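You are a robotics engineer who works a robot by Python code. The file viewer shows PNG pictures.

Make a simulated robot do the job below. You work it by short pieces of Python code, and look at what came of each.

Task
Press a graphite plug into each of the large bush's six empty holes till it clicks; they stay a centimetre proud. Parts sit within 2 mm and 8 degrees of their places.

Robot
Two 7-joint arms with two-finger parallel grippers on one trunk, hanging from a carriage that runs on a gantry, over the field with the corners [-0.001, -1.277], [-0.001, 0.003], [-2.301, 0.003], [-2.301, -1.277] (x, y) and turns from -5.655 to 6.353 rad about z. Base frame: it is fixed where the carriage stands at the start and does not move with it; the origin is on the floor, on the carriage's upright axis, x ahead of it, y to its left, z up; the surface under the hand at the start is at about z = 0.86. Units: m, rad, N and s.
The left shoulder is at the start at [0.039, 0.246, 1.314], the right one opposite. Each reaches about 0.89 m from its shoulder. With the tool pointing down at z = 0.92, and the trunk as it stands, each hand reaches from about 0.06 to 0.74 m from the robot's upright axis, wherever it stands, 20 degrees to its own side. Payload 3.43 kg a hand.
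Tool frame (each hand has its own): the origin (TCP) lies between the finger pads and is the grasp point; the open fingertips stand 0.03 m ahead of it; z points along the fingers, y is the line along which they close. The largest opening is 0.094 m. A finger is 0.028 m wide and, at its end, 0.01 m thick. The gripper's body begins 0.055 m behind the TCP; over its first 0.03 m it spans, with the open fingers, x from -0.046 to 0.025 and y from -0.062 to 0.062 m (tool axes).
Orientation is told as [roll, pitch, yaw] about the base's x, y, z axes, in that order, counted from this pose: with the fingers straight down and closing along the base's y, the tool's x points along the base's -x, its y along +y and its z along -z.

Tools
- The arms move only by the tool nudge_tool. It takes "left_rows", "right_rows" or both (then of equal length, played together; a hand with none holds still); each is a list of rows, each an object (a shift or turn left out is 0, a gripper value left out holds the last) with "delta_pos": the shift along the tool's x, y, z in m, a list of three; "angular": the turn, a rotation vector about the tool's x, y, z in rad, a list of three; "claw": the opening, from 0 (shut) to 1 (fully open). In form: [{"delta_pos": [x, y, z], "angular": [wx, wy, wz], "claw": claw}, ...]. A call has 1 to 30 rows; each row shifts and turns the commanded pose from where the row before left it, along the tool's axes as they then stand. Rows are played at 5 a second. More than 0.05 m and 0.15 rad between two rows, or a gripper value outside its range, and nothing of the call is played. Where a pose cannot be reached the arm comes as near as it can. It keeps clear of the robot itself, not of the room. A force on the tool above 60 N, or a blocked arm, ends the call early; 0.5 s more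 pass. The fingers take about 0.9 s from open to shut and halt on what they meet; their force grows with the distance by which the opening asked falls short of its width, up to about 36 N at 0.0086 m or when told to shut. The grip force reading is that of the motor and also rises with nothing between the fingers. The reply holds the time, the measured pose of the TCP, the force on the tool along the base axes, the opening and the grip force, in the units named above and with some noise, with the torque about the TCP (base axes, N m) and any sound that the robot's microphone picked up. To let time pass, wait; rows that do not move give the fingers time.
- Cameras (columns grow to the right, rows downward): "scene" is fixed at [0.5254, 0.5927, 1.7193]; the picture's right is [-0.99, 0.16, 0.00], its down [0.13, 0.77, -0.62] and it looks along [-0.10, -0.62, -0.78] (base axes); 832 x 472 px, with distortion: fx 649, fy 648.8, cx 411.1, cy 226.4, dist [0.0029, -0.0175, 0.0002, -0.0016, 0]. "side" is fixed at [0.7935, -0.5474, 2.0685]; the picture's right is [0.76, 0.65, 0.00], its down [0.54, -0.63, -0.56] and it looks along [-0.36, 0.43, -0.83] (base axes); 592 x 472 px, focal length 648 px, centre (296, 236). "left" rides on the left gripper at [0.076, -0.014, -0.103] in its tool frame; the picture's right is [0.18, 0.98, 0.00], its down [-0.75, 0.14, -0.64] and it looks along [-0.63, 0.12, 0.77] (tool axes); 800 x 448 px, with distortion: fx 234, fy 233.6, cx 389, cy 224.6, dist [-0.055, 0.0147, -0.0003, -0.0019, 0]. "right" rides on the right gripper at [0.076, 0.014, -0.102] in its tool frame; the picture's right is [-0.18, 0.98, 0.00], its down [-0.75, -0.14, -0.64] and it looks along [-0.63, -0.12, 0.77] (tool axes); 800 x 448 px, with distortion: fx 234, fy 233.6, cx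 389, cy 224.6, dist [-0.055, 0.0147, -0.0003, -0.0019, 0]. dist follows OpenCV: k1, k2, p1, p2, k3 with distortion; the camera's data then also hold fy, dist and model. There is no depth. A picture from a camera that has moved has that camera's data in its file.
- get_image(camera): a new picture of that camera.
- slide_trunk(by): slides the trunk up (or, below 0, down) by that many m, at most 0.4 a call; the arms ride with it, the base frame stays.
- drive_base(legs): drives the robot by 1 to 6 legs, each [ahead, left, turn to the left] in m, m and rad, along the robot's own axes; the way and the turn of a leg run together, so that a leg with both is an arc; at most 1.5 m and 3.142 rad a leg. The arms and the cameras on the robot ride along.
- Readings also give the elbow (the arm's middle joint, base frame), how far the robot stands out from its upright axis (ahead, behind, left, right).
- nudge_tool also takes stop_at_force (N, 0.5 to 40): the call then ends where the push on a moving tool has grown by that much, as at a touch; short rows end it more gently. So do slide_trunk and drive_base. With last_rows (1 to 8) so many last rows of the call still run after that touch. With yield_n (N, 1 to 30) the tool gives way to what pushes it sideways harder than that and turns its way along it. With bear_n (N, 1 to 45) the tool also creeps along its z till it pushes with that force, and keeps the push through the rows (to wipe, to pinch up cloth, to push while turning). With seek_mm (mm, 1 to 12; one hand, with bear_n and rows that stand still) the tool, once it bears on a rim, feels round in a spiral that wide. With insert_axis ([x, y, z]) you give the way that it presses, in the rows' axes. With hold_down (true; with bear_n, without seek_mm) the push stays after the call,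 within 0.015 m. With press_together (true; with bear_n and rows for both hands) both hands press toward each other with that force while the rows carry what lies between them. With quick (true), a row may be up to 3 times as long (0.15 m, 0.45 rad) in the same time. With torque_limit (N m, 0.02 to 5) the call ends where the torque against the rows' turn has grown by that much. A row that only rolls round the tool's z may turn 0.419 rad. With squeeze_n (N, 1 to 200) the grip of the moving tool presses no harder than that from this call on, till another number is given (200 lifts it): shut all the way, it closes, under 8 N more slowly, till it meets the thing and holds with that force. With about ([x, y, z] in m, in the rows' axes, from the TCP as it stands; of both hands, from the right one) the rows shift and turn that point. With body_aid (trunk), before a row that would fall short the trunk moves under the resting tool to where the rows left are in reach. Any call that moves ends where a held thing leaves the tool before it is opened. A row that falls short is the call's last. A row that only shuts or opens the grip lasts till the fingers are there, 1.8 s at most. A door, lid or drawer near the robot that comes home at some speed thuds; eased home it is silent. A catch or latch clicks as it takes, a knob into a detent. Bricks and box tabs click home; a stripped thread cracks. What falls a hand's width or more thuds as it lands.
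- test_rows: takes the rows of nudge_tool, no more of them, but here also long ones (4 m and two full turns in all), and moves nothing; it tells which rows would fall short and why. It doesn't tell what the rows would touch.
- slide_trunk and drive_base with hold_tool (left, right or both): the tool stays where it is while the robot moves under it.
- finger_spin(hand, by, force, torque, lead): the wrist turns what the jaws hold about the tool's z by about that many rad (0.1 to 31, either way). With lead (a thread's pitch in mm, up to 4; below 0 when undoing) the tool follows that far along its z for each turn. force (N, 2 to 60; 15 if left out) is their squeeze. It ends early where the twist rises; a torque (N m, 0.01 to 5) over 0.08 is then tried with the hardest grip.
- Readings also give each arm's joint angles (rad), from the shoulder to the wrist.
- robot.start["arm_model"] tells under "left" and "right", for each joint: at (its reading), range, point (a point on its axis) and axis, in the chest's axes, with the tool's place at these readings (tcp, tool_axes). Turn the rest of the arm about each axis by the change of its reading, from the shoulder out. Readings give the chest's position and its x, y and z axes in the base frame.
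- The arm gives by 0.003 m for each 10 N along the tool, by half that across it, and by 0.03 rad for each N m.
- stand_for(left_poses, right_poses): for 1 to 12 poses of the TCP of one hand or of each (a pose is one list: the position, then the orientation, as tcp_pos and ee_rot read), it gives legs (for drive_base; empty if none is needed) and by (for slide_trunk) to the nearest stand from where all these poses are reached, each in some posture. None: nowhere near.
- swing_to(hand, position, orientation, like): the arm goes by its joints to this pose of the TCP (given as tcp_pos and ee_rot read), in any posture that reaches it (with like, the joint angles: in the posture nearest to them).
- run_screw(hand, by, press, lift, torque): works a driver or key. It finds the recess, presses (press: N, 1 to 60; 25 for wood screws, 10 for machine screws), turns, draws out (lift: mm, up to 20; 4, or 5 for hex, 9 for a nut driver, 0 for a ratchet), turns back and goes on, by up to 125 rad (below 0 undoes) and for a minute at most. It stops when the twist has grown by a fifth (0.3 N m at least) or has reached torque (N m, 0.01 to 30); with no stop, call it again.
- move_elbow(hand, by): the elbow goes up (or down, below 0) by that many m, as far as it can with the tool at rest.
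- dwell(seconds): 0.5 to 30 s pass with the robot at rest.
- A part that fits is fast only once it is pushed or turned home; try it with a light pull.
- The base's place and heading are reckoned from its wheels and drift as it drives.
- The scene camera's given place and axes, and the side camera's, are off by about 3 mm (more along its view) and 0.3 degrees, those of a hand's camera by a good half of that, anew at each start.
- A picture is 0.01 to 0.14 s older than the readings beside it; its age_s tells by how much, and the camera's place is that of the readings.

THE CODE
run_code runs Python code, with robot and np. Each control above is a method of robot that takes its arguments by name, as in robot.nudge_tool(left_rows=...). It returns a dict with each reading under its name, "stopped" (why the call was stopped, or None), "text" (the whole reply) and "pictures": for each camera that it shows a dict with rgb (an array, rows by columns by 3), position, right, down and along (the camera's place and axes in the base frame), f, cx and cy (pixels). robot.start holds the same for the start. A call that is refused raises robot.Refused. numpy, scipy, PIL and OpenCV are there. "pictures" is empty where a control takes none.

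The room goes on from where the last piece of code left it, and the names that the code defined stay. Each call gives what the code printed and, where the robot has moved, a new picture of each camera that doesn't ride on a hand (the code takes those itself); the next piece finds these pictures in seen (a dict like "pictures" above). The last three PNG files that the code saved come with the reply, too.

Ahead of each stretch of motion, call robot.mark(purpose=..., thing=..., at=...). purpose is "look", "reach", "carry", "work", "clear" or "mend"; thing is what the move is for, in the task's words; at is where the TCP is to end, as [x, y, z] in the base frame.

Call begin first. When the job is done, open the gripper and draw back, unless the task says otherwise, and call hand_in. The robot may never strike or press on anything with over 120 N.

Request:
begin()

```text
The code runs in /workdir/runs/start0.
clock: 0.0
left_tcp_pos: [0.6007, 0.2221, 1.3221]
left_ee_rot: [0.001, -0.004, 0.0]
left_ft_force: [0.0, -0.5, 0.3]
left_wrist_torque: [-0.01, -0.02, 0.01]
left_grip_width: 0.094
left_grasp_force: 0.1
left_joint angles: [2.344, 0.091, -2.56, 0.941, -1.461, 1.105, 2.07]
left_elbow: [0.3007, 0.2593, 1.5301]
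right_tcp_pos: [0.3894, -0.2523, 1.3193]
right_ee_rot: [-0.001, -0.001, -0.001]
right_ft_force: [-0.7, 0.0, 0.6]
right_wrist_torque: [-0.03, 0.02, -0.01]
right_grip_width: 0.0943
right_grasp_force: 0.0
right_joint angles: [-0.246, 2.536, 0.707, 2.035, -1.236, 0.911, 2.684]
right_elbow: [0.1311, -0.4227, 1.5893]
trunk travel left (down, up): [-0.467, 0.314]
robot x, y, heading: [-0.0003, 0.0032, -0.003]
stands out: [0.654, 0.094, 0.338, 0.503]
chest position: [-0.0012, -0.0004, 1.3148]
chest axes: [[1.0, 0.0, 0.0], [0.0, 1.0, 0.0], [0.0, 0.0, 1.0]]
at 0 s; pictures: scene, side
```

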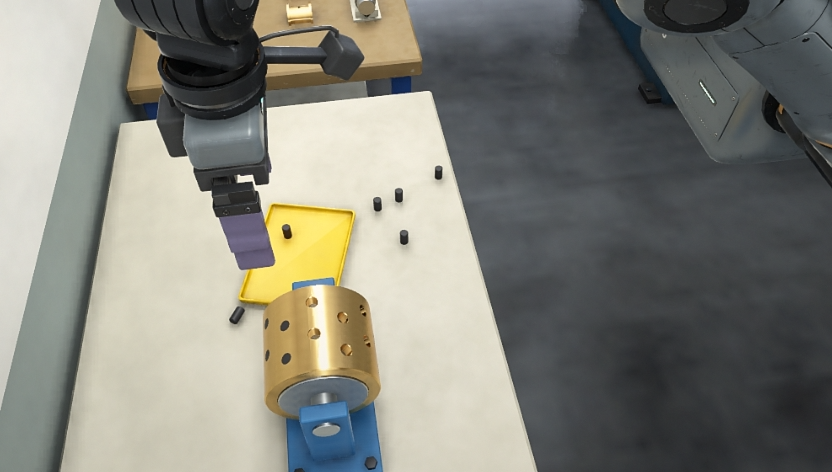

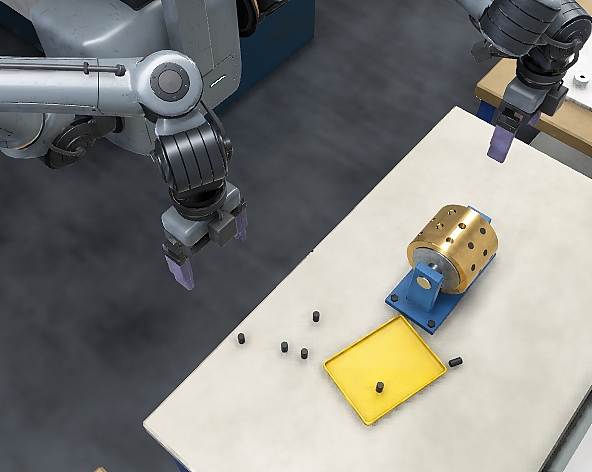

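```python
import cv2, numpy as np
from PIL import Image
print(robot.start.keys())
P={}
for c in ['scene','side','left','right']:
    r=robot.get_image(camera=c)
    P[c]=r['pictures'][c]
    print(c,{k:v for k,v in P[c].items() if k!='rgb'})
    Image.fromarray(P[c]['rgb']).save(f'{c}0.png')
def crop(img,x0,y0,x1,y1,s,name):
    im=Image.fromarray(img[y0:y1,x0:x1]).resize(((x1-x0)*s,(y1-y0)*s),Image.BICUBIC); im.save(name)
crop(P['scene']['rgb'],210,150,470,472,4,'a.png')
print(robot.start['arm_model'])
```

```text
dict_keys(['stopped', 'text', 'clock', 'left_tcp_pos', 'left_ee_rot', 'left_ft_force', 'left_wrist_torque', 'left_grip_width', 'left_grasp_force', 'left_joint angles', 'left_elbow', 'right_tcp_pos', 'right_ee_rot', 'right_ft_force', 'right_wrist_torque', 'right_grip_width', 'right_grasp_force', 'right_joint angles', 'right_elbow', 'trunk travel left (down, up)', 'robot x, y, heading', 'stands out', 'chest position', 'chest axes', 'pictures', 'arm_model'])
scene {'position': array([0.5254, 0.5927, 1.7193]), 'right': array([-0.9871,  0.1602,  0.    ]), 'down': array([ 0.1251,  0.771 , -0.6245]), 'along': array([-0.1   , -0.6164, -0.7811]), 'f': 649.0, 'cx': 411.1, 'cy': 226.4, 'fy': 648.8, 'dist': array([ 0.0029, -0.0175,  0.0002, -0.0016,  0.    ]), 'model': 'radial', 'age_s': 0.109}
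side {'position': array([ 0.7935, -0.5474,  2.0685]), 'right': array([0.764 , 0.6452, 0.    ]), 'down': array([ 0.5352, -0.6338, -0.5585]), 'along': array([-0.3603,  0.4267, -0.8295]), 'f': 648.4, 'cx': 296.0, 'cy': 236.0, 'age_s': 0.098}
left {'position': array([0.5234, 0.2082, 1.4244]), 'right': array([-0.1841,  0.9829, -0.0017]), 'down': array([0.7513, 0.1419, 0.6447]), 'along': array([ 0.6338,  0.1174, -0.7645]), 'f': 234.0, 'cx': 389.0, 'cy': 224.6, 'fy': 233.6, 'dist': array([-0.055 ,  0.0147, -0.0003, -0.0019,  0.    ]), 'model': 'radial', 'age_s': 0.025}
right {'position': array([ 0.3135, -0.2369,  1.4215]), 'right': array([ 1.844e-01,  9.828e-01, -8.000e-04]), 'down': array([ 0.7541, -0.1409,  0.6414]), 'along': array([ 0.6303, -0.1188, -0.7672]), 'f': 234.0, 'cx': 389.0, 'cy': 224.6, 'fy': 233.6, 'dist': array([-0.055 ,  0.0147, -0.0003, -0.0019,  0.    ]), 'model': 'radial', 'age_s': 0.022}
{'left': {'at': [2.34328, 0.08988, -2.56005, 0.94143, -1.45997, 1.10532, 2.07031], 'range': [[-1.15192, 2.96706], [-0.40143, 2.56563], [-2.56563, 2.56563], [0.03491, 2.51327], [-1.46608, 1.46608], [-2.00713, 2.00713], [-3.00197, 3.00197]], 'point': [[0.04, 0.1732, 0.0], [0.04, 0.2462, 0.0], [0.1125, 0.2553, 0.0707], [0.301, 0.2595, 0.2179], [0.568, 0.1616, 0.2326], [0.6016, 0.2229, 0.1975], [0.6017, 0.2228, 0.1425]], 'axis': [[0.0, -1.0, 0.0], [-0.6979, 0.0, 0.7162], [-0.7133, -0.0898, -0.6951], [0.3297, 0.8322, -0.4458], [-0.2126, -0.3946, -0.8939], [-0.8777, 0.4791, -0.0028], [-0.0027, 0.0007, 1.0]], 'slides': [False, False, False, False, False, False, False], 'tcp': [0.6021, 0.2227, 0.0075], 'tool_axes': [[-1.0, 0.0002, -0.0027], [0.0002, 1.0, -0.0007], [0.0027, -0.0007, -1.0]]}, 'right': {'at': [-0.24644, 2.53509, 0.70668, 2.03523, -1.23552, 0.91071, 2.68501], 'range':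 [[-1.15192, 2.96706], [-0.40143, 2.56563], [-2.56563, 2.56563], [0.03491, 2.51327], [-1.46608, 1.46608], [-2.00713, 2.00713], [-3.00197, 3.00197]], 'point': [[0.04, -0.1732, 0.0], [0.04, -0.2462, 0.0], [0.0604, -0.3041, 0.081], [0.1338, -0.4226, 0.2754], [0.3351, -0.2238, 0.243], [0.3905, -0.2511, 0.1951], [0.3905, -0.2511, 0.1401]], 'axis': [[0.0, -1.0, 0.0], [-0.9698, 0.0, 0.2439], [0.2004, -0.57, 0.7968], [-0.524, 0.6248, 0.5788], [0.5499, -0.2707, 0.7901], [0.4418, 0.8971, -0.0001], [0.0002, -0.0002, -1.0]], 'slides': [False, False, False, False, False, False, False], 'tcp': [0.3905, -0.2511, 0.0051], 'tool_axes': [[-1.0, 0.0009, -0.0002], [0.0009, 1.0, -0.0002], [0.0002, -0.0002, -1.0]]}}
at 0 s; pictures: left0.png, right0.png, a.png
```

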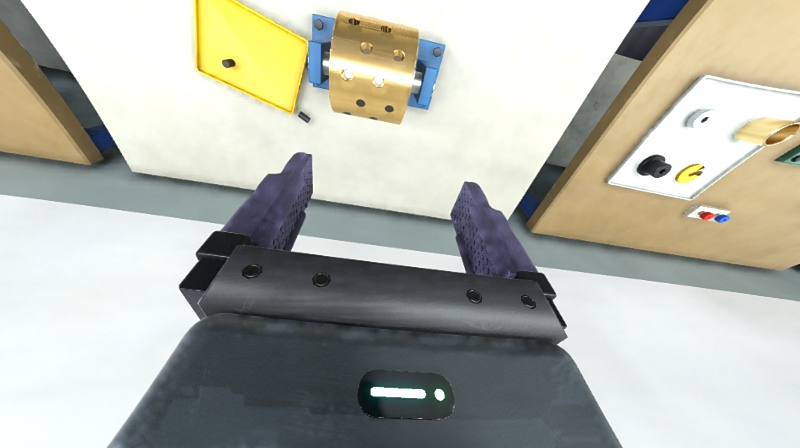

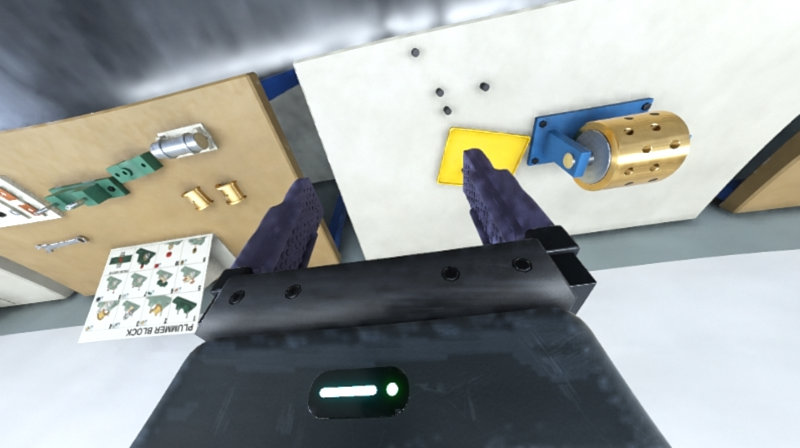

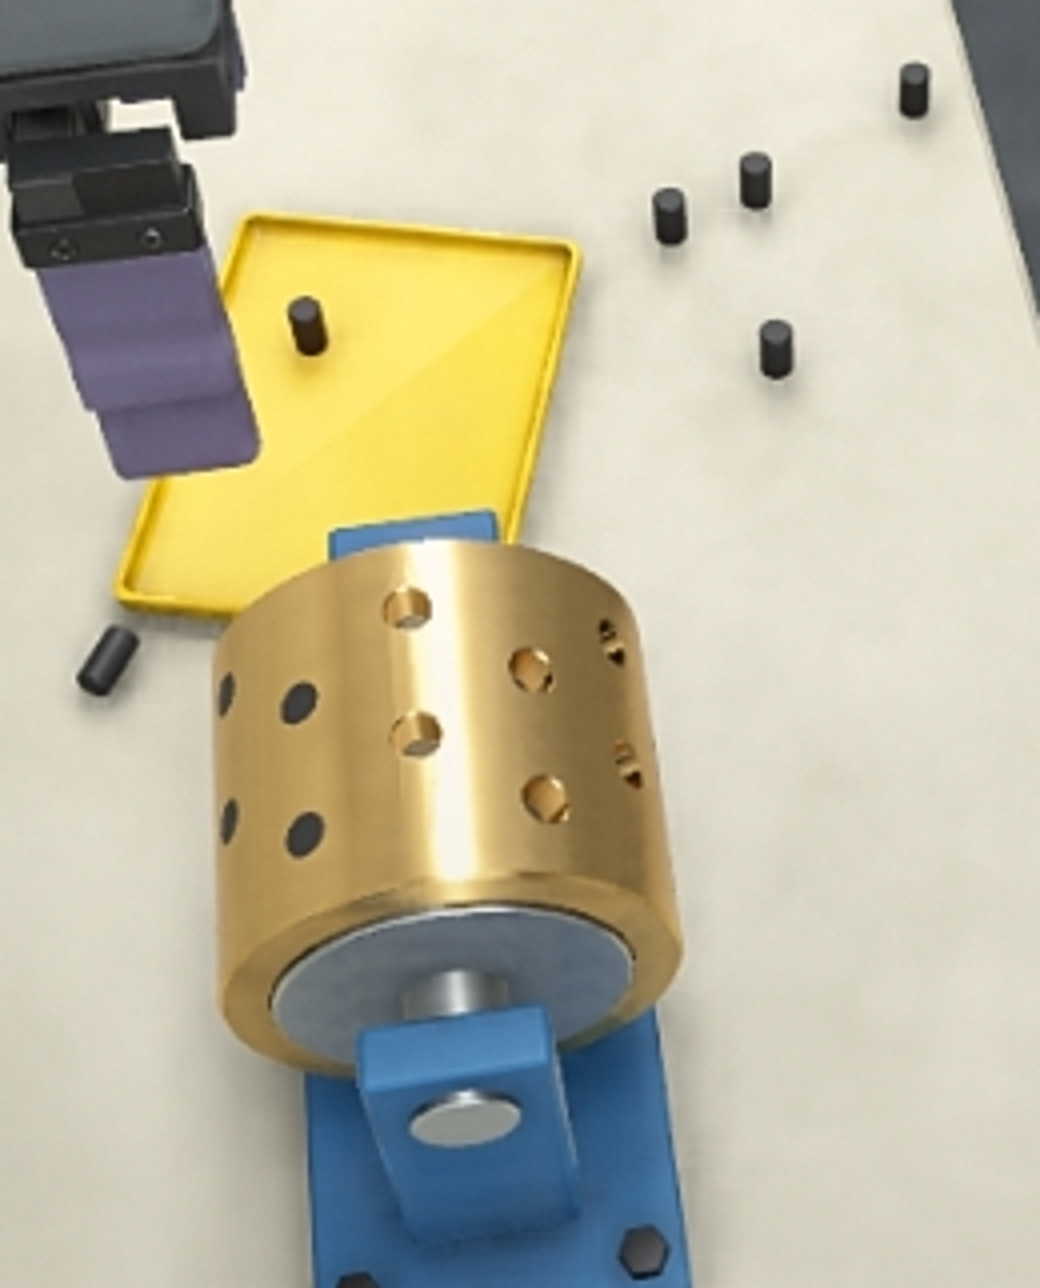

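```python
crop(P['side']['rgb'],220,190,520,440,4,'a.png')
crop(P['left']['rgb'],280,0,460,135,7,'b.png')
crop(P['right']['rgb'],520,85,700,205,7,'c.png')
```

```text
at 0 s; pictures: a.png, b.png, c.png
```

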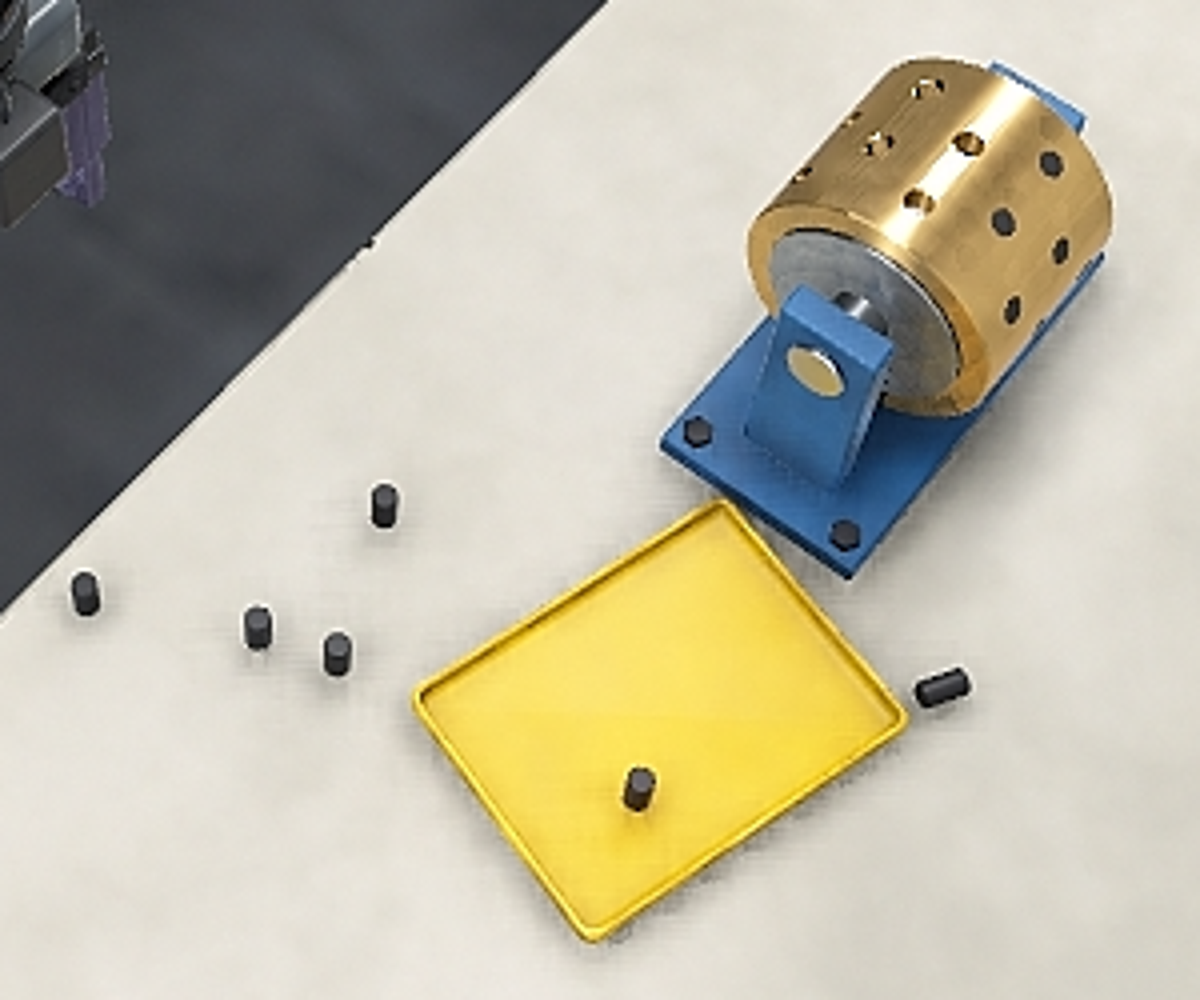

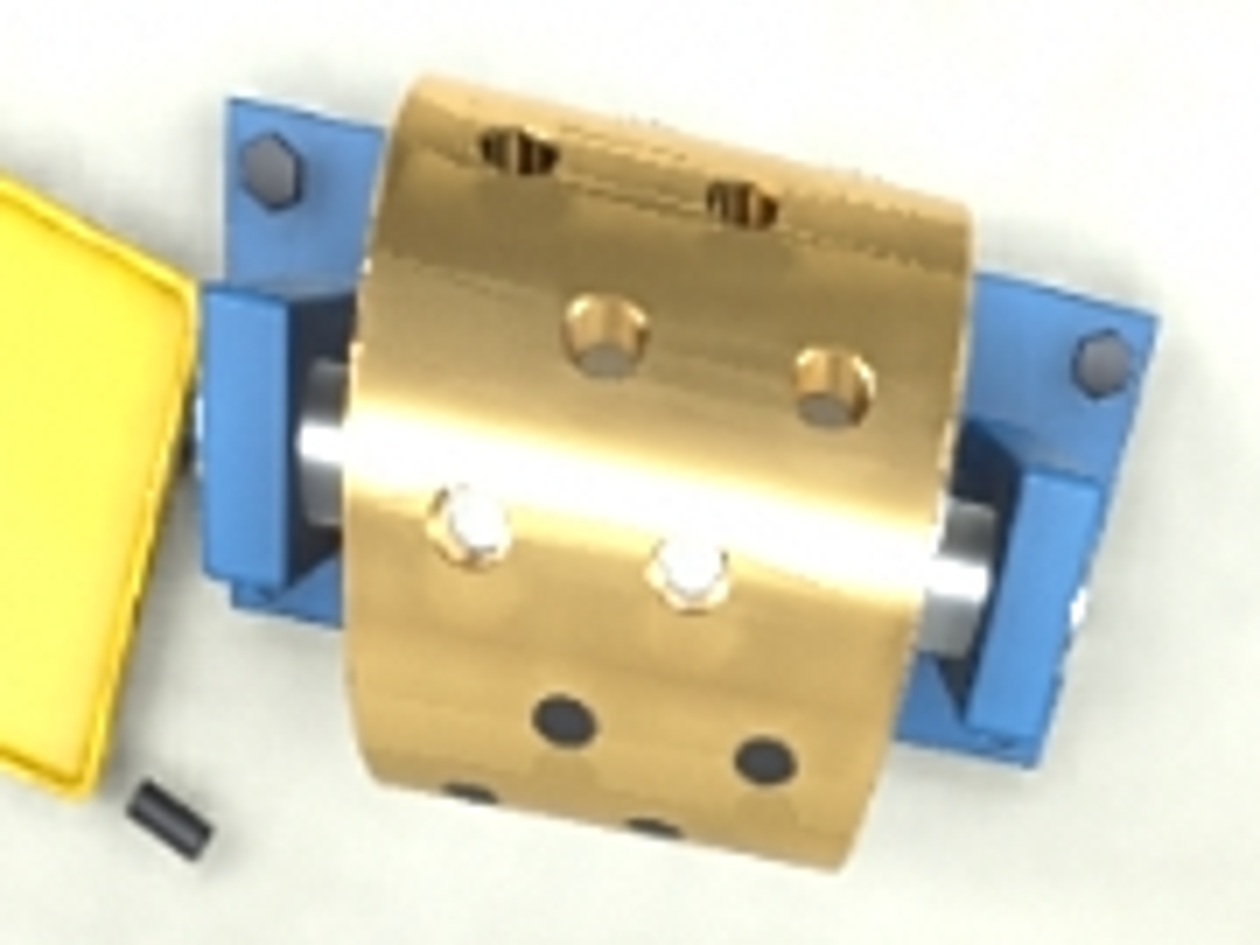

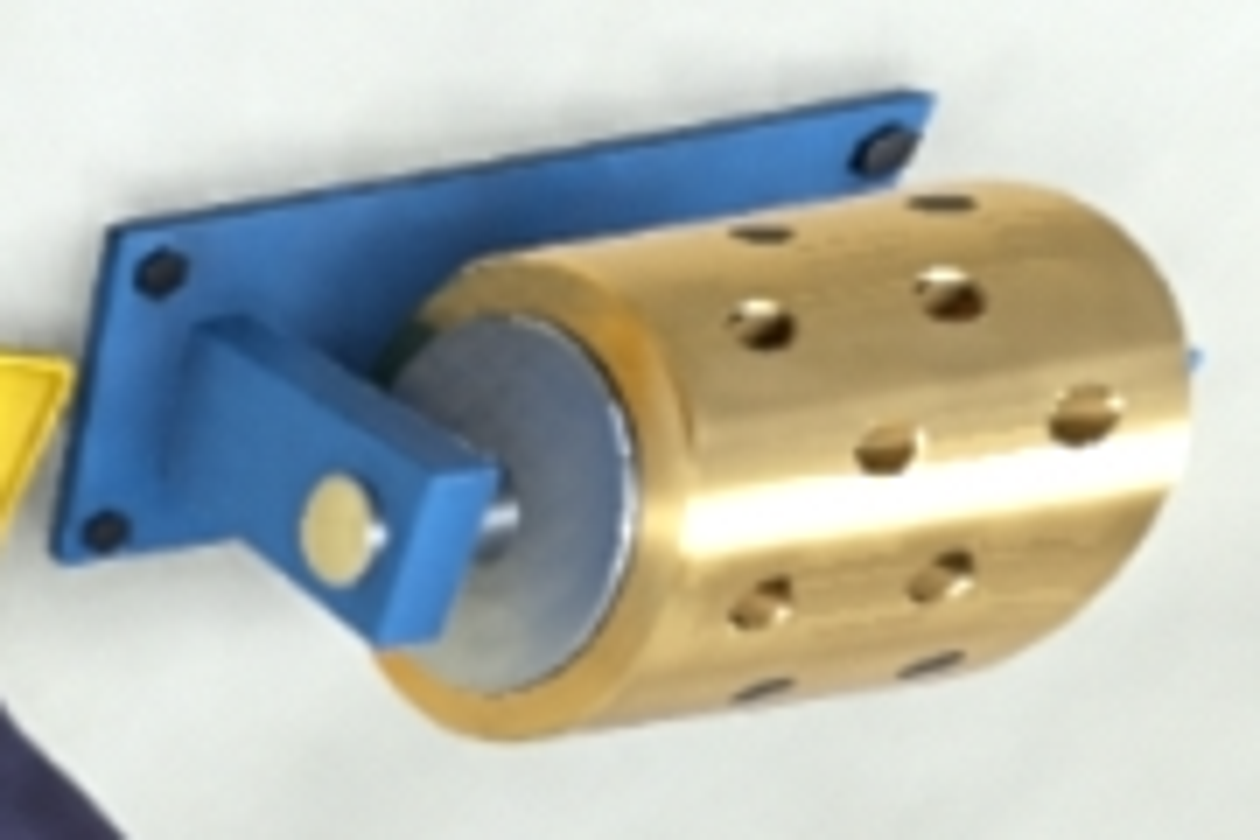

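```python
from scipy.spatial.transform import Rotation as Rot
from scipy.optimize import least_squares
np.set_printoptions(precision=4,suppress=True,linewidth=160)
def camR(c):
    M=np.array([c['right'],c['down'],c['along']],float).T
    U,_,Vt=np.linalg.svd(M); return U@Vt
def Kd(c):
    return np.array([[c['f'],0,c['cx']],[0,c.get('fy',c['f']),c['cy']],[0,0,1.]]), np.array(c.get('dist',np.zeros(5)),float)
def proj(c,X,d=None):
    X=np.atleast_2d(X).astype(float); R=camR(c); p=np.array(c['position'],float)
    if d is not None:
        p=p+R@d[:3]; R=R@Rot.from_rotvec(d[3:6]).as_matrix()
    Y=(X-p)@R
    K,D=Kd(c)
    x=Y[:,0]/Y[:,2]; y=Y[:,1]/Y[:,2]; r2=x*x+y*y
    g=1+D[0]*r2+D[1]*r2**2+D[4]*r2**3
    xd=x*g+2*D[2]*x*y+D[3]*(r2+2*x*x); yd=y*g+D[2]*(r2+2*y*y)+2*D[3]*x*y
    return np.c_[K[0,0]*xd+K[0,2],K[1,1]*yd+K[1,2]]
def ray(c,uv,d=None):
    K,D=Kd(c); R=camR(c); p=np.array(c['position'],float)
    if d is not None:
        p=p+R@d[:3]; R=R@Rot.from_rotvec(d[3:6]).as_matrix()
    n=cv2.undistortPointsIter(np.array([[uv]],float),K,D,None,None,(3,100,1e-9))[0,0]
    v=R@np.r_[n,1]; return p,v/np.linalg.norm(v)
def onz(c,uv,z,d=None):
    p,v=ray(c,uv,d); return p+v*(z-p[2])/v[2]
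def tri(rs):
    A=np.zeros((3,3));b=np.zeros(3)
    for p,v in rs:
        M=np.eye(3)-np.outer(v,v);A+=M;b+=M@p
    return np.linalg.solve(A,b)
def un(o,x0,y0,s): return {k:(x0+(v[0]+.5)/s-.5,y0+(v[1]+.5)/s-.5) for k,v in o.items()}
O={}
O['scene']=un(dict(A1=(407,607),A2=(415,733),B1=(531,668),B2=(546,798),C1=(611,642),C2=(627,764),D1=(299,703),D2=(305,834),E1=(226,694),E2=(229,822),
 p1=(914,90),p2=(755,181),p3=(669,216),p4=(776,349),p5=(308,326),p6=(108,661),bmp=(644,1248)),210,150,4)
O['side']=un(dict(A1=(919,202),A2=(968,143),B1=(878,145),B2=(927,88),C1=(802,174),C2=(851,120),D1=(1003,221),D2=(1051,163),E1=(1012,310),E2=(1061,250),
 p1=(86,594),p2=(258,628),p3=(337,654),p4=(384,505),p5=(639,789),p6=(943,687),bmm=(697,431),bpm=(845,533)),220,190,4)
O['left']=un(dict(A1=(468,525),A2=(688,572),B1=(606,335),B2=(834,386),C1=(518,152),C2=(742,204),D1=(564,720),D2=(765,761),bmm=(271,170),bmp=(1102,362),p6=(170,820)),280,0,7)
O['right']=un(dict(A1=(761,604),A2=(940,577),B1=(889,447),B2=(1086,415),C1=(762,324),C2=(949,294),D1=(763,690),D2=(931,664),bmm=(160,271),bpm=(106,531),bmp=(886,150)),520,85,7)
def blob(c,uv,w=9):
    g=c['rgb'].astype(float)[:,:,:2].mean(2); u,v=int(round(uv[0])),int(round(uv[1]))
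    s=g[v-w:v+w+1,u-w:u+w+1]; bg=np.median(s); lo=np.percentile(s,5)
    m=np.clip((bg*0.85-s)/(bg*0.85-(lo+0.35*(bg-lo))),0,1)
    yy,xx=np.mgrid[v-w:v+w+1,u-w:u+w+1]; return ((m*xx).sum()/m.sum(),(m*yy).sum()/m.sum())
for k,uv in dict(p1=(415,52),p2=(439,92),p3=(447,110),p4=(485,86)).items(): O['right'][k]=blob(P['right'],uv,8)
O['left']['p5']=blob(P['left'],(228,63),10)
names=sorted({k for o in O.values() for k in o})
X0={k:tri([ray(P[c],O[c][k]) for c in O if k in O[c]]) for k in names}
cams=list(O)
def res(x):
    D=x[:24].reshape(4,6); X=x[24:].reshape(-1,3); r=[]
    for i,c in enumerate(cams):
        for k in O[c]: r+=list((proj(P[c],X[names.index(k)],D[i])[0]-O[c][k])/0.35)
        s=1 if i<2 else .55
        r+=list(D[i]/(s*np.array([.002,.002,.004,.004,.004,.004])))
    return np.array(r)
s=least_squares(res,np.r_[np.zeros(24),np.concatenate([X0[k] for k in names])])
DC=dict(zip(cams,s.x[:24].reshape(4,6))); X=dict(zip(names,s.x[24:].reshape(-1,3)))
print(DC, np.sqrt(np.mean(s.fun**2)))
for k in names: print(k,X0[k],X[k])
```

```text
{'scene': array([ 0.0006,  0.001 , -0.0019,  0.0021, -0.0007,  0.0005]), 'side': array([-0.    , -0.0001, -0.0013,  0.0002,  0.0002,  0.0006]), 'left': array([-0.0003, -0.0007, -0.0009,  0.0003,  0.0011, -0.0001]), 'right': array([ 0.0003,  0.0007,  0.0009, -0.0002, -0.0003,  0.0024])} 0.34051778719285075
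A1 [0.5775 0.1582 1.047 ] [0.5777 0.1579 1.048 ]
A2 [0.5775 0.2022 1.0472] [0.5779 0.2018 1.048 ]
B1 [0.5424 0.1802 1.0377] [0.5426 0.1799 1.0388]
B2 [0.5421 0.2246 1.0379] [0.5424 0.2244 1.039 ]
C1 [0.5171 0.1587 1.0118] [0.5175 0.1584 1.0129]
C2 [0.5172 0.2025 1.0115] [0.5175 0.2023 1.0128]
D1 [0.6121 0.1807 1.0383] [0.6124 0.1803 1.0389]
D2 [0.6121 0.2246 1.0381] [0.6124 0.2243 1.0388]
E1 [0.6376 0.1581 1.0124] [0.638  0.158  1.0131]
E2 [0.6377 0.2026 1.0122] [0.6381 0.2026 1.0129]
bmm [0.531  0.0795 0.8756] [0.5312 0.0792 0.8772]
bmp [0.5309 0.303  0.8767] [0.5312 0.3027 0.8781]
bpm [0.6224 0.0805 0.8749] [0.623  0.0792 0.8777]
p1 [ 0.3485 -0.1924  0.8706] [ 0.3493 -0.1924  0.8729]
p2 [ 0.4269 -0.1503  0.8703] [ 0.4276 -0.1504  0.8725]
p3 [ 0.4663 -0.1358  0.8708] [ 0.4669 -0.1361  0.8729]
p4 [ 0.432  -0.0569  0.8709] [ 0.4327 -0.0571  0.8728]
p5 [ 0.6228 -0.0971  0.8756] [ 0.6226 -0.0974  0.8763]
p6 [0.7052 0.0458 0.8664] [0.7052 0.0456 0.8667]
at 0 s; pictures: none, as the robot has not moved
```

```python
def avg(cam,n=6):
    L=[robot.get_image(camera=cam)['pictures'][cam] for _ in range(n)]
    c=dict(L[-1]); c['rgb']=np.mean([l['rgb'].astype(float) for l in L],0).round().astype(np.uint8)
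    for k in ['position','right','down','along']: c[k]=np.mean([l[k] for l in L],0)
    return c
PA={c:avg(c) for c in cams}
tr=un(dict(a=(723,503),b=(906,716),c=(592,938),d=(414,697)),220,190,4)
for k,v in tr.items(): print(k,onz(P['side'],v,0.873,DC['side']))
for c,pts,x0,y0,s_ in [('scene',[(122,637),(95,685)],210,150,4),('side',[(921,694),(966,681)],220,190,4),('left',[(136,797),(205,845)],280,0,7)]:
    e=[onz(P[c],v,0.8667,DC[c]) for v in un(dict(enumerate(pts)),x0,y0,s_).values()]
    d=e[1]-e[0]; print(c,e,np.linalg.norm(d),np.degrees(np.arctan2(d[1],d[0])))
def tile(L,name):
    Image.fromarray(np.hstack(L)).save(name)
def zoom(c,uv,w,s):
    u,v=int(round(uv[0])),int(round(uv[1])); 
    im=np.pad(c['rgb'],((w,w),(w,w),(0,0)))[v:v+2*w,u:u+2*w]
    return cv2.resize(im,None,fx=s,fy=s,interpolation=cv2.INTER_CUBIC)
tile([zoom(PA[c],O[c]['p6'],20,11) for c in ['scene','side','left']],'a.png')
tile([zoom(PA['scene'],O['scene'][k],14,10) for k in ['p1','p2','p3','p4','p5']],'b.png')
r=robot.get_image(camera='left'); print(r.keys()); print(r['text'])
```

```text
a [0.5649 0.056  0.873 ]
b [0.7001 0.0182 0.873 ]
c [ 0.6482 -0.1688  0.873 ]
d [ 0.51   -0.1291  0.873 ]
scene [array([0.7   , 0.0359, 0.8667]), array([0.71  , 0.0556, 0.8667])] 0.02210498660726455 63.17143253381619
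side [array([0.699 , 0.0358, 0.8667]), array([0.7123, 0.056 , 0.8667])] 0.024194437102636312 56.609220306427204
left [array([0.6995, 0.0344, 0.8667]), array([0.7109, 0.0561, 0.8667])] 0.024517834537382186 62.30115014952039
dict_keys(['stopped', 'text', 'taken', 'pictures'])
taken
at 0 s; pictures: a.png, b.png
```

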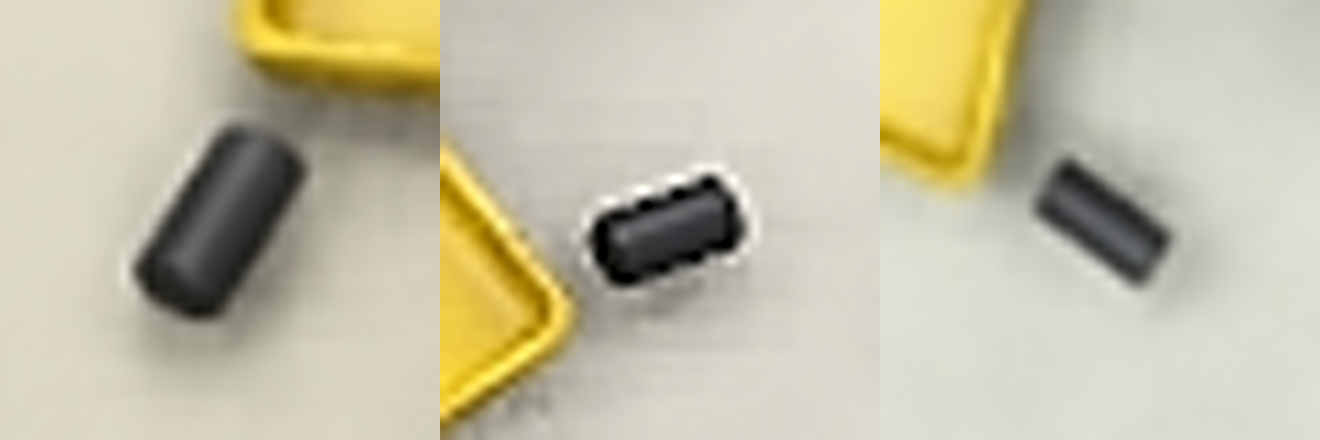

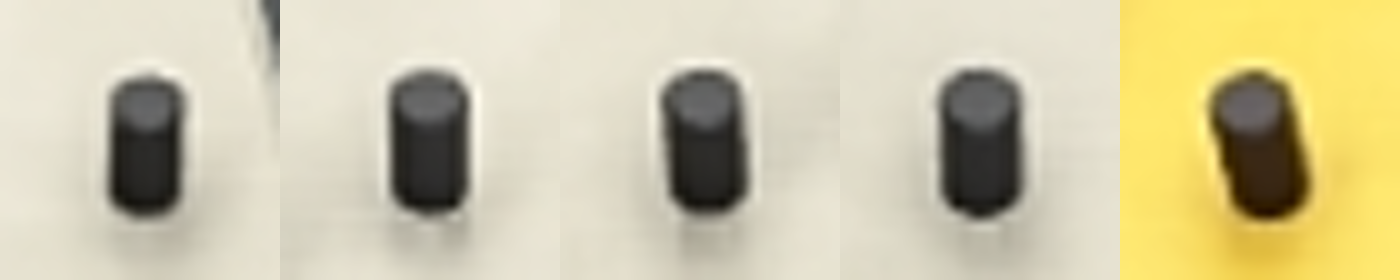

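```python
R0=np.diag([-1.,1,-1])
def RR(roll=0,pitch=0,yaw=0): return Rot.from_euler('xyz',[roll,pitch,yaw],degrees=True).as_matrix()@R0
def Rof(e): return Rot.from_euler('xyz',e).as_matrix()@R0
def eul(R): return Rot.from_matrix(R@R0.T).as_euler('xyz')
def pose(r,h): return np.array(r[h+'_tcp_pos'],float),Rof(r[h+'_ee_rot'])
def rows_from(p,R,poses):
    rows=[]
    for q in poses:
        row={'delta_pos':[float(v) for v in R.T@(q[0]-p)],'angular':[float(v) for v in Rot.from_matrix(R.T@q[1]).as_rotvec()]}
        if len(q)>2 and q[2] is not None: row['claw']=float(q[2])
        rows.append(row); p,R=q[0],q[1]
    return rows
LAST=robot.start
def test(h,poses):
    p,R=pose(LAST,h)
    t=robot.test_rows(**{h+'_rows':rows_from(p,R,[(np.array(q[0],float),q[1]) for q in poses])}); print(h,t['text'])
CX,CZ=0.5777,0.978
HOLE={'A1':(0,.158),'A2':(0,.202),'B1':(30,.180),'B2':(30,.224),'C1':(60,.158),'C2':(60,.202)}
def nrm(k): a=np.radians(HOLE[k][0]); return np.array([-np.sin(a),0,np.cos(a)])
def hp(k,h=0): return np.array([CX,HOLE[k][1],CZ])+(0.07+h)*nrm(k)
up=np.array([0,0,1.])
def pk(k,z): return np.r_[X[k][:2],z]
for h in ['left','right']:
    test(h,[(pk('p4',1.0),RR()),(pk('p4',.907),RR()),(pk('p4',1.1),RR()),(hp('A1',.07),RR()),(hp('A1',.031),RR()),(hp('A1',.09),RR()),
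      (pk('p6',1.1),RR(yaw=61)),(pk('p6',.892),RR(yaw=61)),(pk('p6',1.12),RR(yaw=61)),(hp('A2',.07)-[.025,0,0],RR(pitch=-89)),(hp('A2',.015)-[.025,0,0],RR(pitch=-89))])
    test(h,[(pk('p1',1.0),RR()),(pk('p1',.907),RR()),(pk('p1',1.05),RR()),(hp('C1',.07),RR(pitch=-60)),(hp('C1',.031),RR(pitch=-60)),(hp('C1',.09),RR(pitch=-60)),
      (pk('p5',1.05),RR()),(pk('p5',.91),RR()),(pk('p5',1.1),RR()),(hp('B2',.07),RR(pitch=-30)),(hp('B2',.031),RR(pitch=-30))])
```

```text
left left hand would fall short: row 1, 3, 4, 7, 8, 9, 10, 11 (row 1: joint 5, 7 at its end (1 is at the shoulder); short by 0.035 m and 0.0 rad; another posture of the arm reaches the last pose; with body_aid the robot looks for a place from which the rows are in reach)
left left hand would fall short: row 1, 2, 3, 4, 5, 6, 7, 8, 9 (row 1: joint 5, 7 at its end (1 is at the shoulder); short by 0.256 m and 0.0 rad; another posture of the arm reaches the last pose; with body_aid the robot looks for a place from which the rows are in reach)
right right hand would fall short: row 1, 2, 3, 4, 5, 6, 7, 8, 9, 10, 11 (row 1: joint 1, 2, 7 at its end (1 is at the shoulder); short by 0.154 m and 0.0 rad; another posture of the arm reaches the last pose; with body_aid the robot looks for a place from which the rows are in reach)
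right right hand would fall short: row 1, 2, 3, 4, 5, 6, 7, 8, 9, 10, 11 (row 1: joint 1, 7 at its end (1 is at the shoulder); short by 0.07 m and 0.0 rad; no clear posture reaches the last pose from here; it does with the tool turned by [0.157, 0.192, 0.087] rad about the base axes; with body_aid the robot looks for a place from which the rows are in reach)
at 0 s; pictures: scene, side
```

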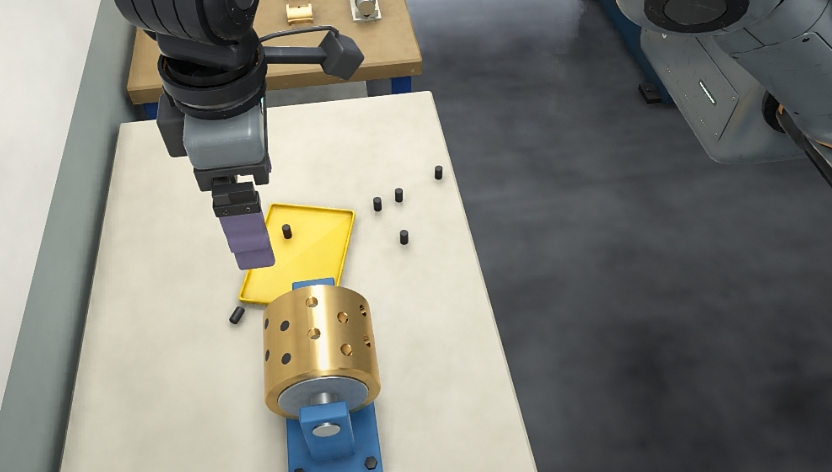

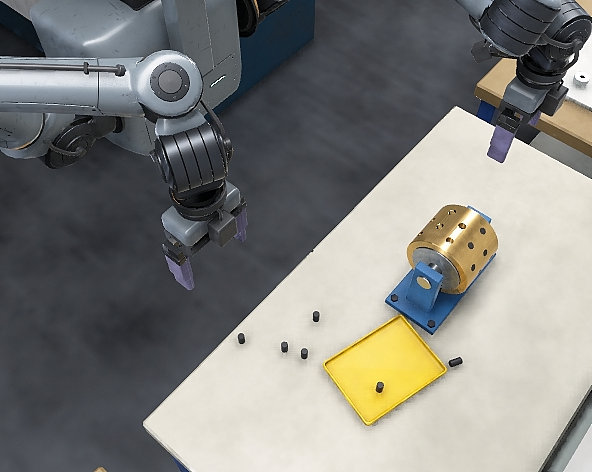

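```python
AM=robot.start['arm_model']
def rod(a,t):
    K=np.array([[0,-a[2],a[1]],[a[2],0,-a[0]],[-a[1],a[0],0]]); return np.eye(3)+np.sin(t)*K+(1-np.cos(t))*K@K
MD={h:dict(at=np.array(AM[h]['at']),rng=np.array(AM[h]['range']),pt=np.array(AM[h]['point']),ax=np.array([np.array(a)/np.linalg.norm(a) for a in AM[h]['axis']]),tcp=np.array(AM[h]['tcp']),T=np.array(AM[h]['tool_axes']).T) for h in AM}
CH=np.array(robot.start['chest position'])
def fk(h,q,ch=None,full=False):
    m=MD[h]; R=np.eye(3); t=(CH if ch is None else ch)[:3].copy(); pts=[];axs=[]
    if ch is not None and len(ch)>3: R=rod(up,ch[3])
    for i in range(7):
        pts.append(R@m['pt'][i]+t); axs.append(R@m['ax'][i])
        Ri=rod(m['ax'][i],q[i]-m['at'][i]); t=t+R@(m['pt'][i]-Ri@m['pt'][i]); R=R@Ri
    p=R@m['tcp']+t; RT=R@m['T']
    if full:
        pts=np.array(pts);axs=np.array(axs)
        return p,RT,np.vstack([np.cross(axs,p-pts).T,axs.T]),pts
    return p,RT
def ik(h,p,R,q0,ch=None,it=60,cen=0.3):
    m=MD[h]; q=np.array(q0,float); lo,hi=m['rng'].T; mid=(lo+hi)/2; w=(hi-lo)/2
    for i in range(it):
        pp,RT,J,pts=fk(h,q,ch,True); e=np.r_[p-pp,0.3*Rot.from_matrix(R@RT.T).as_rotvec()]; J[3:]*=.3
        Ji=J.T@np.linalg.inv(J@J.T+1e-4*np.eye(6))
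        g=(np.exp(-(q-lo)/.25)-np.exp(-(hi-q)/.25))*(cen if i<it-8 else 0)
        dq=Ji@e+(np.eye(7)-Ji@J)@g; n=np.abs(dq).max()
        q=np.clip(q+dq*min(1,.3/max(n,1e-9)),lo,hi)
    return q,np.linalg.norm(e),np.minimum(q-lo,hi-q).min(),pts[3]
rng=np.random.default_rng(0)
def sols(h,p,R,ch=None,n=25):
    out=[]
    for i in range(n):
        q,e,mg,el=ik(h,p,R,rng.uniform(*MD[h]['rng'].T),ch,it=100,cen=.6)
        if e<1e-3 and not any(np.abs(q-o[0]).max()<.6 for o in out): out.append((q,mg,el))
    return sorted(out,key=lambda o:-o[1])
for h in ['left','right']:
  for nm,p,R in [('p4',pk('p4',.907),RR()),('p1',pk('p1',.907),RR()),('p6',pk('p6',.892),RR(yaw=61)),('p6b',pk('p6',.892),RR(yaw=-119)),('A1',hp('A1',.031),RR()),('C1',hp('C1',.031),RR(pitch=-60)),('A2h',hp('A2',.015)-[.025,0,0],RR(pitch=-90))]:
    for o in sols(h,p,R): print(h,nm,np.round(o[0],2),round(o[1],2),np.round(o[2],2))
```

```text
left p4 [ 0.33 -0.16 -0.75  1.55  0.34 -1.92  0.44] 0.09 [0.17 0.17 1.01]
left p4 [ 1.39 -0.01 -1.79  1.36 -1.33 -0.14  2.95] 0.05 [0.37 0.21 1.25]
left p4 [ 1.8  -0.23 -2.37  1.5  -0.73  0.28 -2.95] 0.05 [0.36 0.15 1.37]
left p1 [ 0.32 -0.36 -0.99  1.37  0.29 -1.86  0.75] 0.04 [0.15 0.1  1.03]
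left A1 [ 1.95  0.33 -2.15  1.37 -1.2   0.44  2.6 ] 0.27 [0.35 0.33 1.42]
left C1 [ 0.04  0.34 -0.7   2.23  0.94 -1.05 -0.21] 0.28 [0.08 0.34 0.99]
left C1 [ 1.35  0.89 -1.97  2.26  0.07 -1.33  1.75] 0.25 [0.27 0.49 1.25]
left C1 [ 1.91  0.32 -2.43  2.22 -1.07 -1.17 -2.8 ] 0.14 [0.36 0.33 1.4 ]
left A2h [ 0.02  0.49 -0.6   2.05  0.65 -0.41  0.21] 0.47 [0.07 0.39 1.01]
left A2h [ 1.74  0.36 -2.49  1.99 -1.26 -1.75 -2.61] 0.08 [0.36 0.35 1.35]
right p4 [ 1.45  0.3  -1.86  1.66 -1.25 -0.14  2.93] 0.08 [ 0.37 -0.32  1.27]
right p4 [ 0.21 -0.   -0.56  1.78  0.28 -1.97  0.29] 0.03 [ 0.14 -0.23  0.99]
right p1 [ 1.48  0.74 -1.97  2.11 -1.2  -0.29  2.9 ] 0.1 [ 0.31 -0.45  1.28]
right p1 [-0.13  0.17 -0.31  2.17  0.3  -2.01  0.06] 0.0 [ 0.03 -0.3   0.98]
right C1 [ 1.05 -0.03 -1.63  1.61  0.01 -1.64  1.62] 0.37 [ 0.33 -0.2   1.14]
right A2h [ 1.38 -0.32 -2.12  1.23  0.01 -1.6   2.07] 0.08 [ 0.34 -0.11  1.24]
at 0 s; pictures: none, as the robot has not moved
```

```python
import time
def ikz(h,p,z,q0,ch,it=40,cen=.5):
    m=MD[h]; q=np.array(q0,float); lo,hi=m['rng'].T
    for i in range(it):
        pp,RT,J,pts=fk(h,q,ch,True); w=np.cross(RT[:,2],z)
        e=np.r_[p-pp,.3*RT[:,:2].T@w]; J=np.vstack([J[:3],.3*RT[:,:2].T@J[3:]])
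        Ji=J.T@np.linalg.inv(J@J.T+1e-4*np.eye(5))
        g=(np.exp(-(q-lo)/.25)-np.exp(-(hi-q)/.25))*(cen if i<it-6 else 0); g[6]=-.3*q[6]
        dq=Ji@e+(np.eye(7)-Ji@J)@g; n=np.abs(dq).max()
        q=np.clip(q+dq*min(1,.3/max(n,1e-9)),lo,hi)
    return q,np.linalg.norm(e),np.minimum(q-lo,hi-q)[:6].min(),pts[3],RT
keys=[('A1',hp('A1',.08),-up),('p4',pk('p4',.907),-up),('p1',pk('p1',.907),-up),('p5',pk('p5',.91),-up),('p6',pk('p6',.892)+[.008,.015,0],-up),('B2',hp('B2',.05),-nrm('B2')),('C1',hp('C1',.06),-nrm('C1')),('A2h',hp('A2',.02)-[.025,0,0],np.array([1.,0,0]))]
t0=time.time(); out=[]
for turn in [-20,-35,-50,-65]:
  for dy in [0,-.12,-.24]:
    for dz in [.08,.16,.24]:
        ch=np.r_[CH+[0,dy,dz],np.radians(turn)]
        qa=ikz('left',keys[0][1],-up,MD['left']['at'],ch)[0]
        mg=[]
        for nm,p,z in keys:
            q,e,m_,el,_=ikz('left',p,z,qa,ch); mg.append(m_ if e<2e-3 else -1)
        out.append((min(mg),turn,dy,dz,np.round(mg,2)))
for o in sorted(out,key=lambda o:-o[0])[:20]: print(o)
print(time.time()-t0)
```

```text
(np.float64(0.19827031554974694), -50, 0, 0.24, array([0.56, 0.71, 0.56, 0.65, 0.34, 0.36, 0.26, 0.2 ]))
(np.float64(0.1699069701260041), -35, 0, 0.16, array([0.17, 0.5 , 0.42, 0.5 , 0.38, 0.21, 0.31, 0.44]))
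(np.float64(0.11196444261079797), -50, 0, 0.16, array([0.43, 0.53, 0.45, 0.51, 0.6 , 0.15, 0.11, 0.26]))
(np.float64(0.10593803231184218), -20, -0.12, 0.08, array([0.11, 0.42, 0.4 , 0.42, 0.29, 0.29, 0.17, 0.19]))
(np.float64(0.07264916366746843), -35, -0.12, 0.16, array([0.23, 0.57, 0.46, 0.52, 0.54, 0.32, 0.07, 0.3 ]))
(-1, -20, 0, 0.08, array([ 0.22,  0.41,  0.32,  0.33, -1.  ,  0.23,  0.16, -1.  ]))
(-1, -20, 0, 0.16, array([ 0.29,  0.45,  0.32, -1.  , -1.  ,  0.36,  0.22,  0.47]))
(-1, -20, 0, 0.24, array([ 0.38,  0.53,  0.27, -1.  , -1.  ,  0.53,  0.02,  0.48]))
(-1, -20, -0.12, 0.16, array([ 0.23,  0.5 ,  0.42,  0.49, -1.  ,  0.41,  0.29,  0.41]))
(-1, -20, -0.12, 0.24, array([ 0.36,  0.61,  0.51, -1.  , -1.  ,  0.59,  0.37,  0.47]))
(-1, -20, -0.24, 0.08, array([-1.  ,  0.44,  0.39,  0.44,  0.26,  0.49,  0.31, -1.  ]))
(-1, -20, -0.24, 0.16, array([ 0.18,  0.58,  0.48,  0.52, -1.  ,  0.6 ,  0.39,  0.23]))
(-1, -20, -0.24, 0.24, array([ 0.36,  0.72,  0.61,  0.36, -1.  ,  0.77,  0.41,  0.37]))
(-1, -35, 0, 0.08, array([-1.  ,  0.42,  0.4 ,  0.43,  0.47,  0.07,  0.05,  0.3 ]))
(-1, -35, 0, 0.24, array([ 0.35,  0.61,  0.5 , -1.  , -1.  ,  0.4 ,  0.41,  0.48]))
(-1, -35, -0.12, 0.08, array([ 0.49,  0.4 ,  0.4 ,  0.42,  0.4 ,  0.19, -1.  , -1.  ]))
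(-1, -35, -0.12, 0.24, array([ 0.41,  0.73,  0.58,  0.64, -1.  ,  0.51,  0.26,  0.45]))
(-1, -35, -0.24, 0.08, array([ 0.45,  0.43,  0.34,  0.39,  0.38,  0.29,  0.04, -1.  ]))
(-1, -35, -0.24, 0.16, array([ 0.61,  0.65,  0.53,  0.54,  0.45,  0.52, -1.  ,  0.05]))
(-1, -35, -0.24, 0.24, array([ 0.58,  0.91,  0.74,  0.7 , -1.  ,  0.74,  0.15,  0.25]))
3.7449071407318115
at 0 s; pictures: none, as the robot has not moved
```

```python
for turn,dy,dz in [(-40,0,.2),(-45,0,.22),(-40,-.08,.2),(-35,-.12,.19),(-42,-.1,.24)]:
    ch=np.r_[CH+[0,dy,dz],np.radians(turn)]
    print(turn,dy,dz,'hand after drive',fk('left',MD['left']['at'],ch)[0],'right',fk('right',MD['right']['at'],ch)[0])
    qa=ikz('left',keys[1][1],-up,MD['left']['at'],ch,it=150,cen=.15)[0]
    for nm,p,z in keys:
        q,e,m_,el,RT=ikz('left',p,z,qa,ch,it=150,cen=.15); print('  ',nm,np.round(q,2),round(e,4),round(m_,2),np.round(el,2),np.round(np.degrees(eul(RT))))
```

```text
-40 0 0.2 hand after drive [ 0.6032 -0.2168  1.5223] right [ 0.1365 -0.4438  1.5199]
   A1 [ 1.26  1.5  -1.63  1.89 -1.22 -0.14  0.  ] 0.0 0.25 [0.44 0.39 1.5 ] [  -0.    0. -151.]
   p4 [ 0.9   0.71 -1.74  1.52 -0.9  -0.46  0.  ] 0.0 0.56 [0.48 0.18 1.34] [  -0.    0. -170.]
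   p1 [ 0.97  0.29 -1.81  1.29 -1.   -0.44  0.  ] 0.0 0.47 [0.44 0.04 1.32] [ -0.   0. 176.]
   p5 [ 1.06  0.43 -1.83  0.69 -0.91  0.04  0.  ] 0.0 0.56 [0.47 0.07 1.35] [  -0.    0. -149.]
   p6 [ 1.    0.49 -2.28  0.35 -0.59  0.56  0.  ] 0.0 0.28 [0.47 0.11 1.33] [  -0.    0. -151.]
   B2 [ 0.53  1.75 -1.58  2.24 -0.14 -0.81 -0.  ] 0.0 0.27 [0.39 0.43 1.54] [  24.   19. -126.]
   C1 [ 0.94  1.04 -2.22  2.08 -1.08 -1.86 -0.  ] 0.0 0.15 [0.48 0.28 1.39] [-38.  50. 134.]
   A2h [ 1.01  0.97 -2.46  1.77 -0.79 -2.01 -0.  ] 0.0502 0.0 [0.48 0.26 1.38] [-75.  61. 107.]
-45 0 0.22 hand after drive [ 0.582  -0.2687  1.5423] right [ 0.0974 -0.4541  1.5399]
   A1 [ 0.82  1.62 -1.33  1.92 -1.08 -0.13  0.  ] 0.0 0.38 [0.45 0.37 1.53] [  -0.    0. -151.]
   p4 [ 0.78  0.78 -1.65  1.52 -0.84 -0.49  0.  ] 0.0 0.62 [0.48 0.17 1.35] [  -0.    0. -167.]
   p1 [ 0.88  0.37 -1.74  1.3  -0.96 -0.49  0.  ] 0.0 0.51 [0.44 0.04 1.32] [ -0.   0. 178.]
   p5 [ 0.98  0.54 -1.75  0.74 -0.87  0.    0.  ] 0.0 0.59 [0.48 0.07 1.36] [  -0.    0. -149.]
   p6 [ 0.93  0.58 -2.19  0.38 -0.56  0.52  0.  ] 0.0 0.34 [0.48 0.1  1.34] [  -0.    0. -151.]
   B2 [ 0.34  1.76 -1.59  2.21  0.1  -0.8   0.  ] 0.0 0.31 [0.43 0.39 1.57] [  24.   18. -124.]
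   C1 [ 0.83  1.05 -2.2   2.03 -1.03 -1.88 -0.  ] 0.0 0.13 [0.49 0.25 1.39] [-41.  48. 130.]
   A2h [ 0.88  0.99 -2.41  1.71 -0.71 -2.01 -0.  ] 0.0494 0.0 [0.49 0.24 1.39] [-76.  60. 106.]
-40 -0.08 0.2 hand after drive [ 0.6032 -0.2968  1.5223] right [ 0.1365 -0.5238  1.5199]
   A1 [ 0.64  1.69 -1.14  1.89 -1.07 -0.05  0.  ] 0.0 0.39 [0.41 0.34 1.53] [  -0.    0. -142.]
   p4 [ 0.75  0.92 -1.64  1.66 -0.83 -0.52  0.  ] 0.0 0.63 [0.47 0.18 1.35] [  -0.    0. -162.]
   p1 [ 0.9   0.51 -1.8   1.54 -0.96 -0.55  0.  ] 0.0 0.5 [0.46 0.03 1.32] [ -0.   0. 177.]
   p5 [ 1.    0.69 -1.73  0.96 -0.89 -0.07  0.  ] 0.0 0.58 [0.49 0.08 1.36] [  -0.    0. -146.]
   p6 [ 0.96  0.67 -2.05  0.46 -0.67  0.44  0.  ] 0.0 0.43 [0.48 0.08 1.34] [  -0.    0. -137.]
   B2 [ 0.32  1.88 -1.61  2.17  0.15 -0.61  0.  ] 0.0 0.35 [0.38 0.35 1.58] [  26.   16. -119.]
   C1 [-0.97  0.81 -0.34  2.05  1.12 -0.47  0.  ] 0.0 0.19 [0.2  0.38 1.35] [ 51. -37. -64.]
   A2h [-0.79  0.28  0.19  1.72  0.74  0.25  0.  ] 0.0 0.37 [0.09 0.29 1.26] [ 90. -52. -90.]
-35 -0.12 0.19 hand after drive [ 0.6197 -0.2833  1.5123] right [ 0.1747 -0.5501  1.5099]
   A1 [ 0.79  1.63 -1.19  1.81 -1.17 -0.05  0.  ] 0.0 0.29 [0.38 0.33 1.51] [  -0.    0. -135.]
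   p4 [ 0.78  0.94 -1.66  1.69 -0.85 -0.51  0.  ] 0.0 0.62 [0.45 0.18 1.34] [  -0.    0. -158.]
   p1 [ 0.93  0.53 -1.82  1.61 -0.97 -0.57  0.  ] 0.0 0.49 [0.45 0.04 1.31] [ -0.   0. 179.]
   p5 [ 1.03  0.67 -1.75  0.97 -0.91 -0.07  0.  ] 0.0 0.56 [0.48 0.07 1.35] [  -0.    0. -143.]
   p6 [ 1.    0.6  -2.2   0.39 -0.62  0.54  0.  ] 0.0 0.35 [0.46 0.06 1.33] [  -0.    0. -139.]
   B2 [ 0.42  1.89 -1.59  2.12  0.06 -0.52 -0.  ] 0.0 0.39 [0.34 0.35 1.58] [  27.   14. -117.]
   C1 [-0.86  1.11 -0.58  2.03  1.24 -0.56  0.  ] 0.0 0.22 [0.25 0.36 1.38] [ 55. -30. -71.]
   A2h [-0.78  0.39  0.17  1.71  0.72  0.23  0.  ] 0.0 0.37 [0.09 0.28 1.26] [ 90. -49. -90.]
-42 -0.1 0.24 hand after drive [ 0.5953 -0.3378  1.5623] right [ 0.121  -0.5483  1.5599]
   A1 [ 0.57  1.72 -1.26  1.83 -0.88 -0.04  0.  ] 0.0 0.58 [0.42 0.31 1.58] [  -0.    0. -139.]
   p4 [ 0.58  0.94 -1.54  1.57 -0.71 -0.52  0.  ] 0.0 0.75 [0.46 0.16 1.37] [  -0.    0. -154.]
   p1 [ 0.71  0.57 -1.63  1.47 -0.88 -0.63  0.  ] 0.0 0.59 [0.44 0.04 1.32] [  -0.    0. -171.]
   p5 [ 0.87  0.69 -1.65  0.84 -0.82 -0.06  0.  ] 0.0 0.64 [0.48 0.05 1.37] [  -0.    0. -141.]
   p6 [ 0.78  0.57 -2.56  0.18 -0.08  0.74  0.  ] 0.0002 0.0 [0.45 0.05 1.33] [   0.    0. -173.]
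   B2 [ 0.14  1.78 -1.61  2.04  0.34 -0.58  0.  ] 0.0 0.48 [0.41 0.31 1.59] [  26.   16. -119.]
   C1 [-0.93  0.82 -0.43  1.88  1.14 -0.43  0.  ] 0.0 0.22 [0.22 0.35 1.39] [ 55. -30. -70.]
   A2h [-0.74  0.25  0.21  1.53  0.75  0.36  0.  ] 0.0 0.41 [0.11 0.26 1.29] [ 90. -47. -90.]
at 0 s; pictures: none, as the robot has not moved
```

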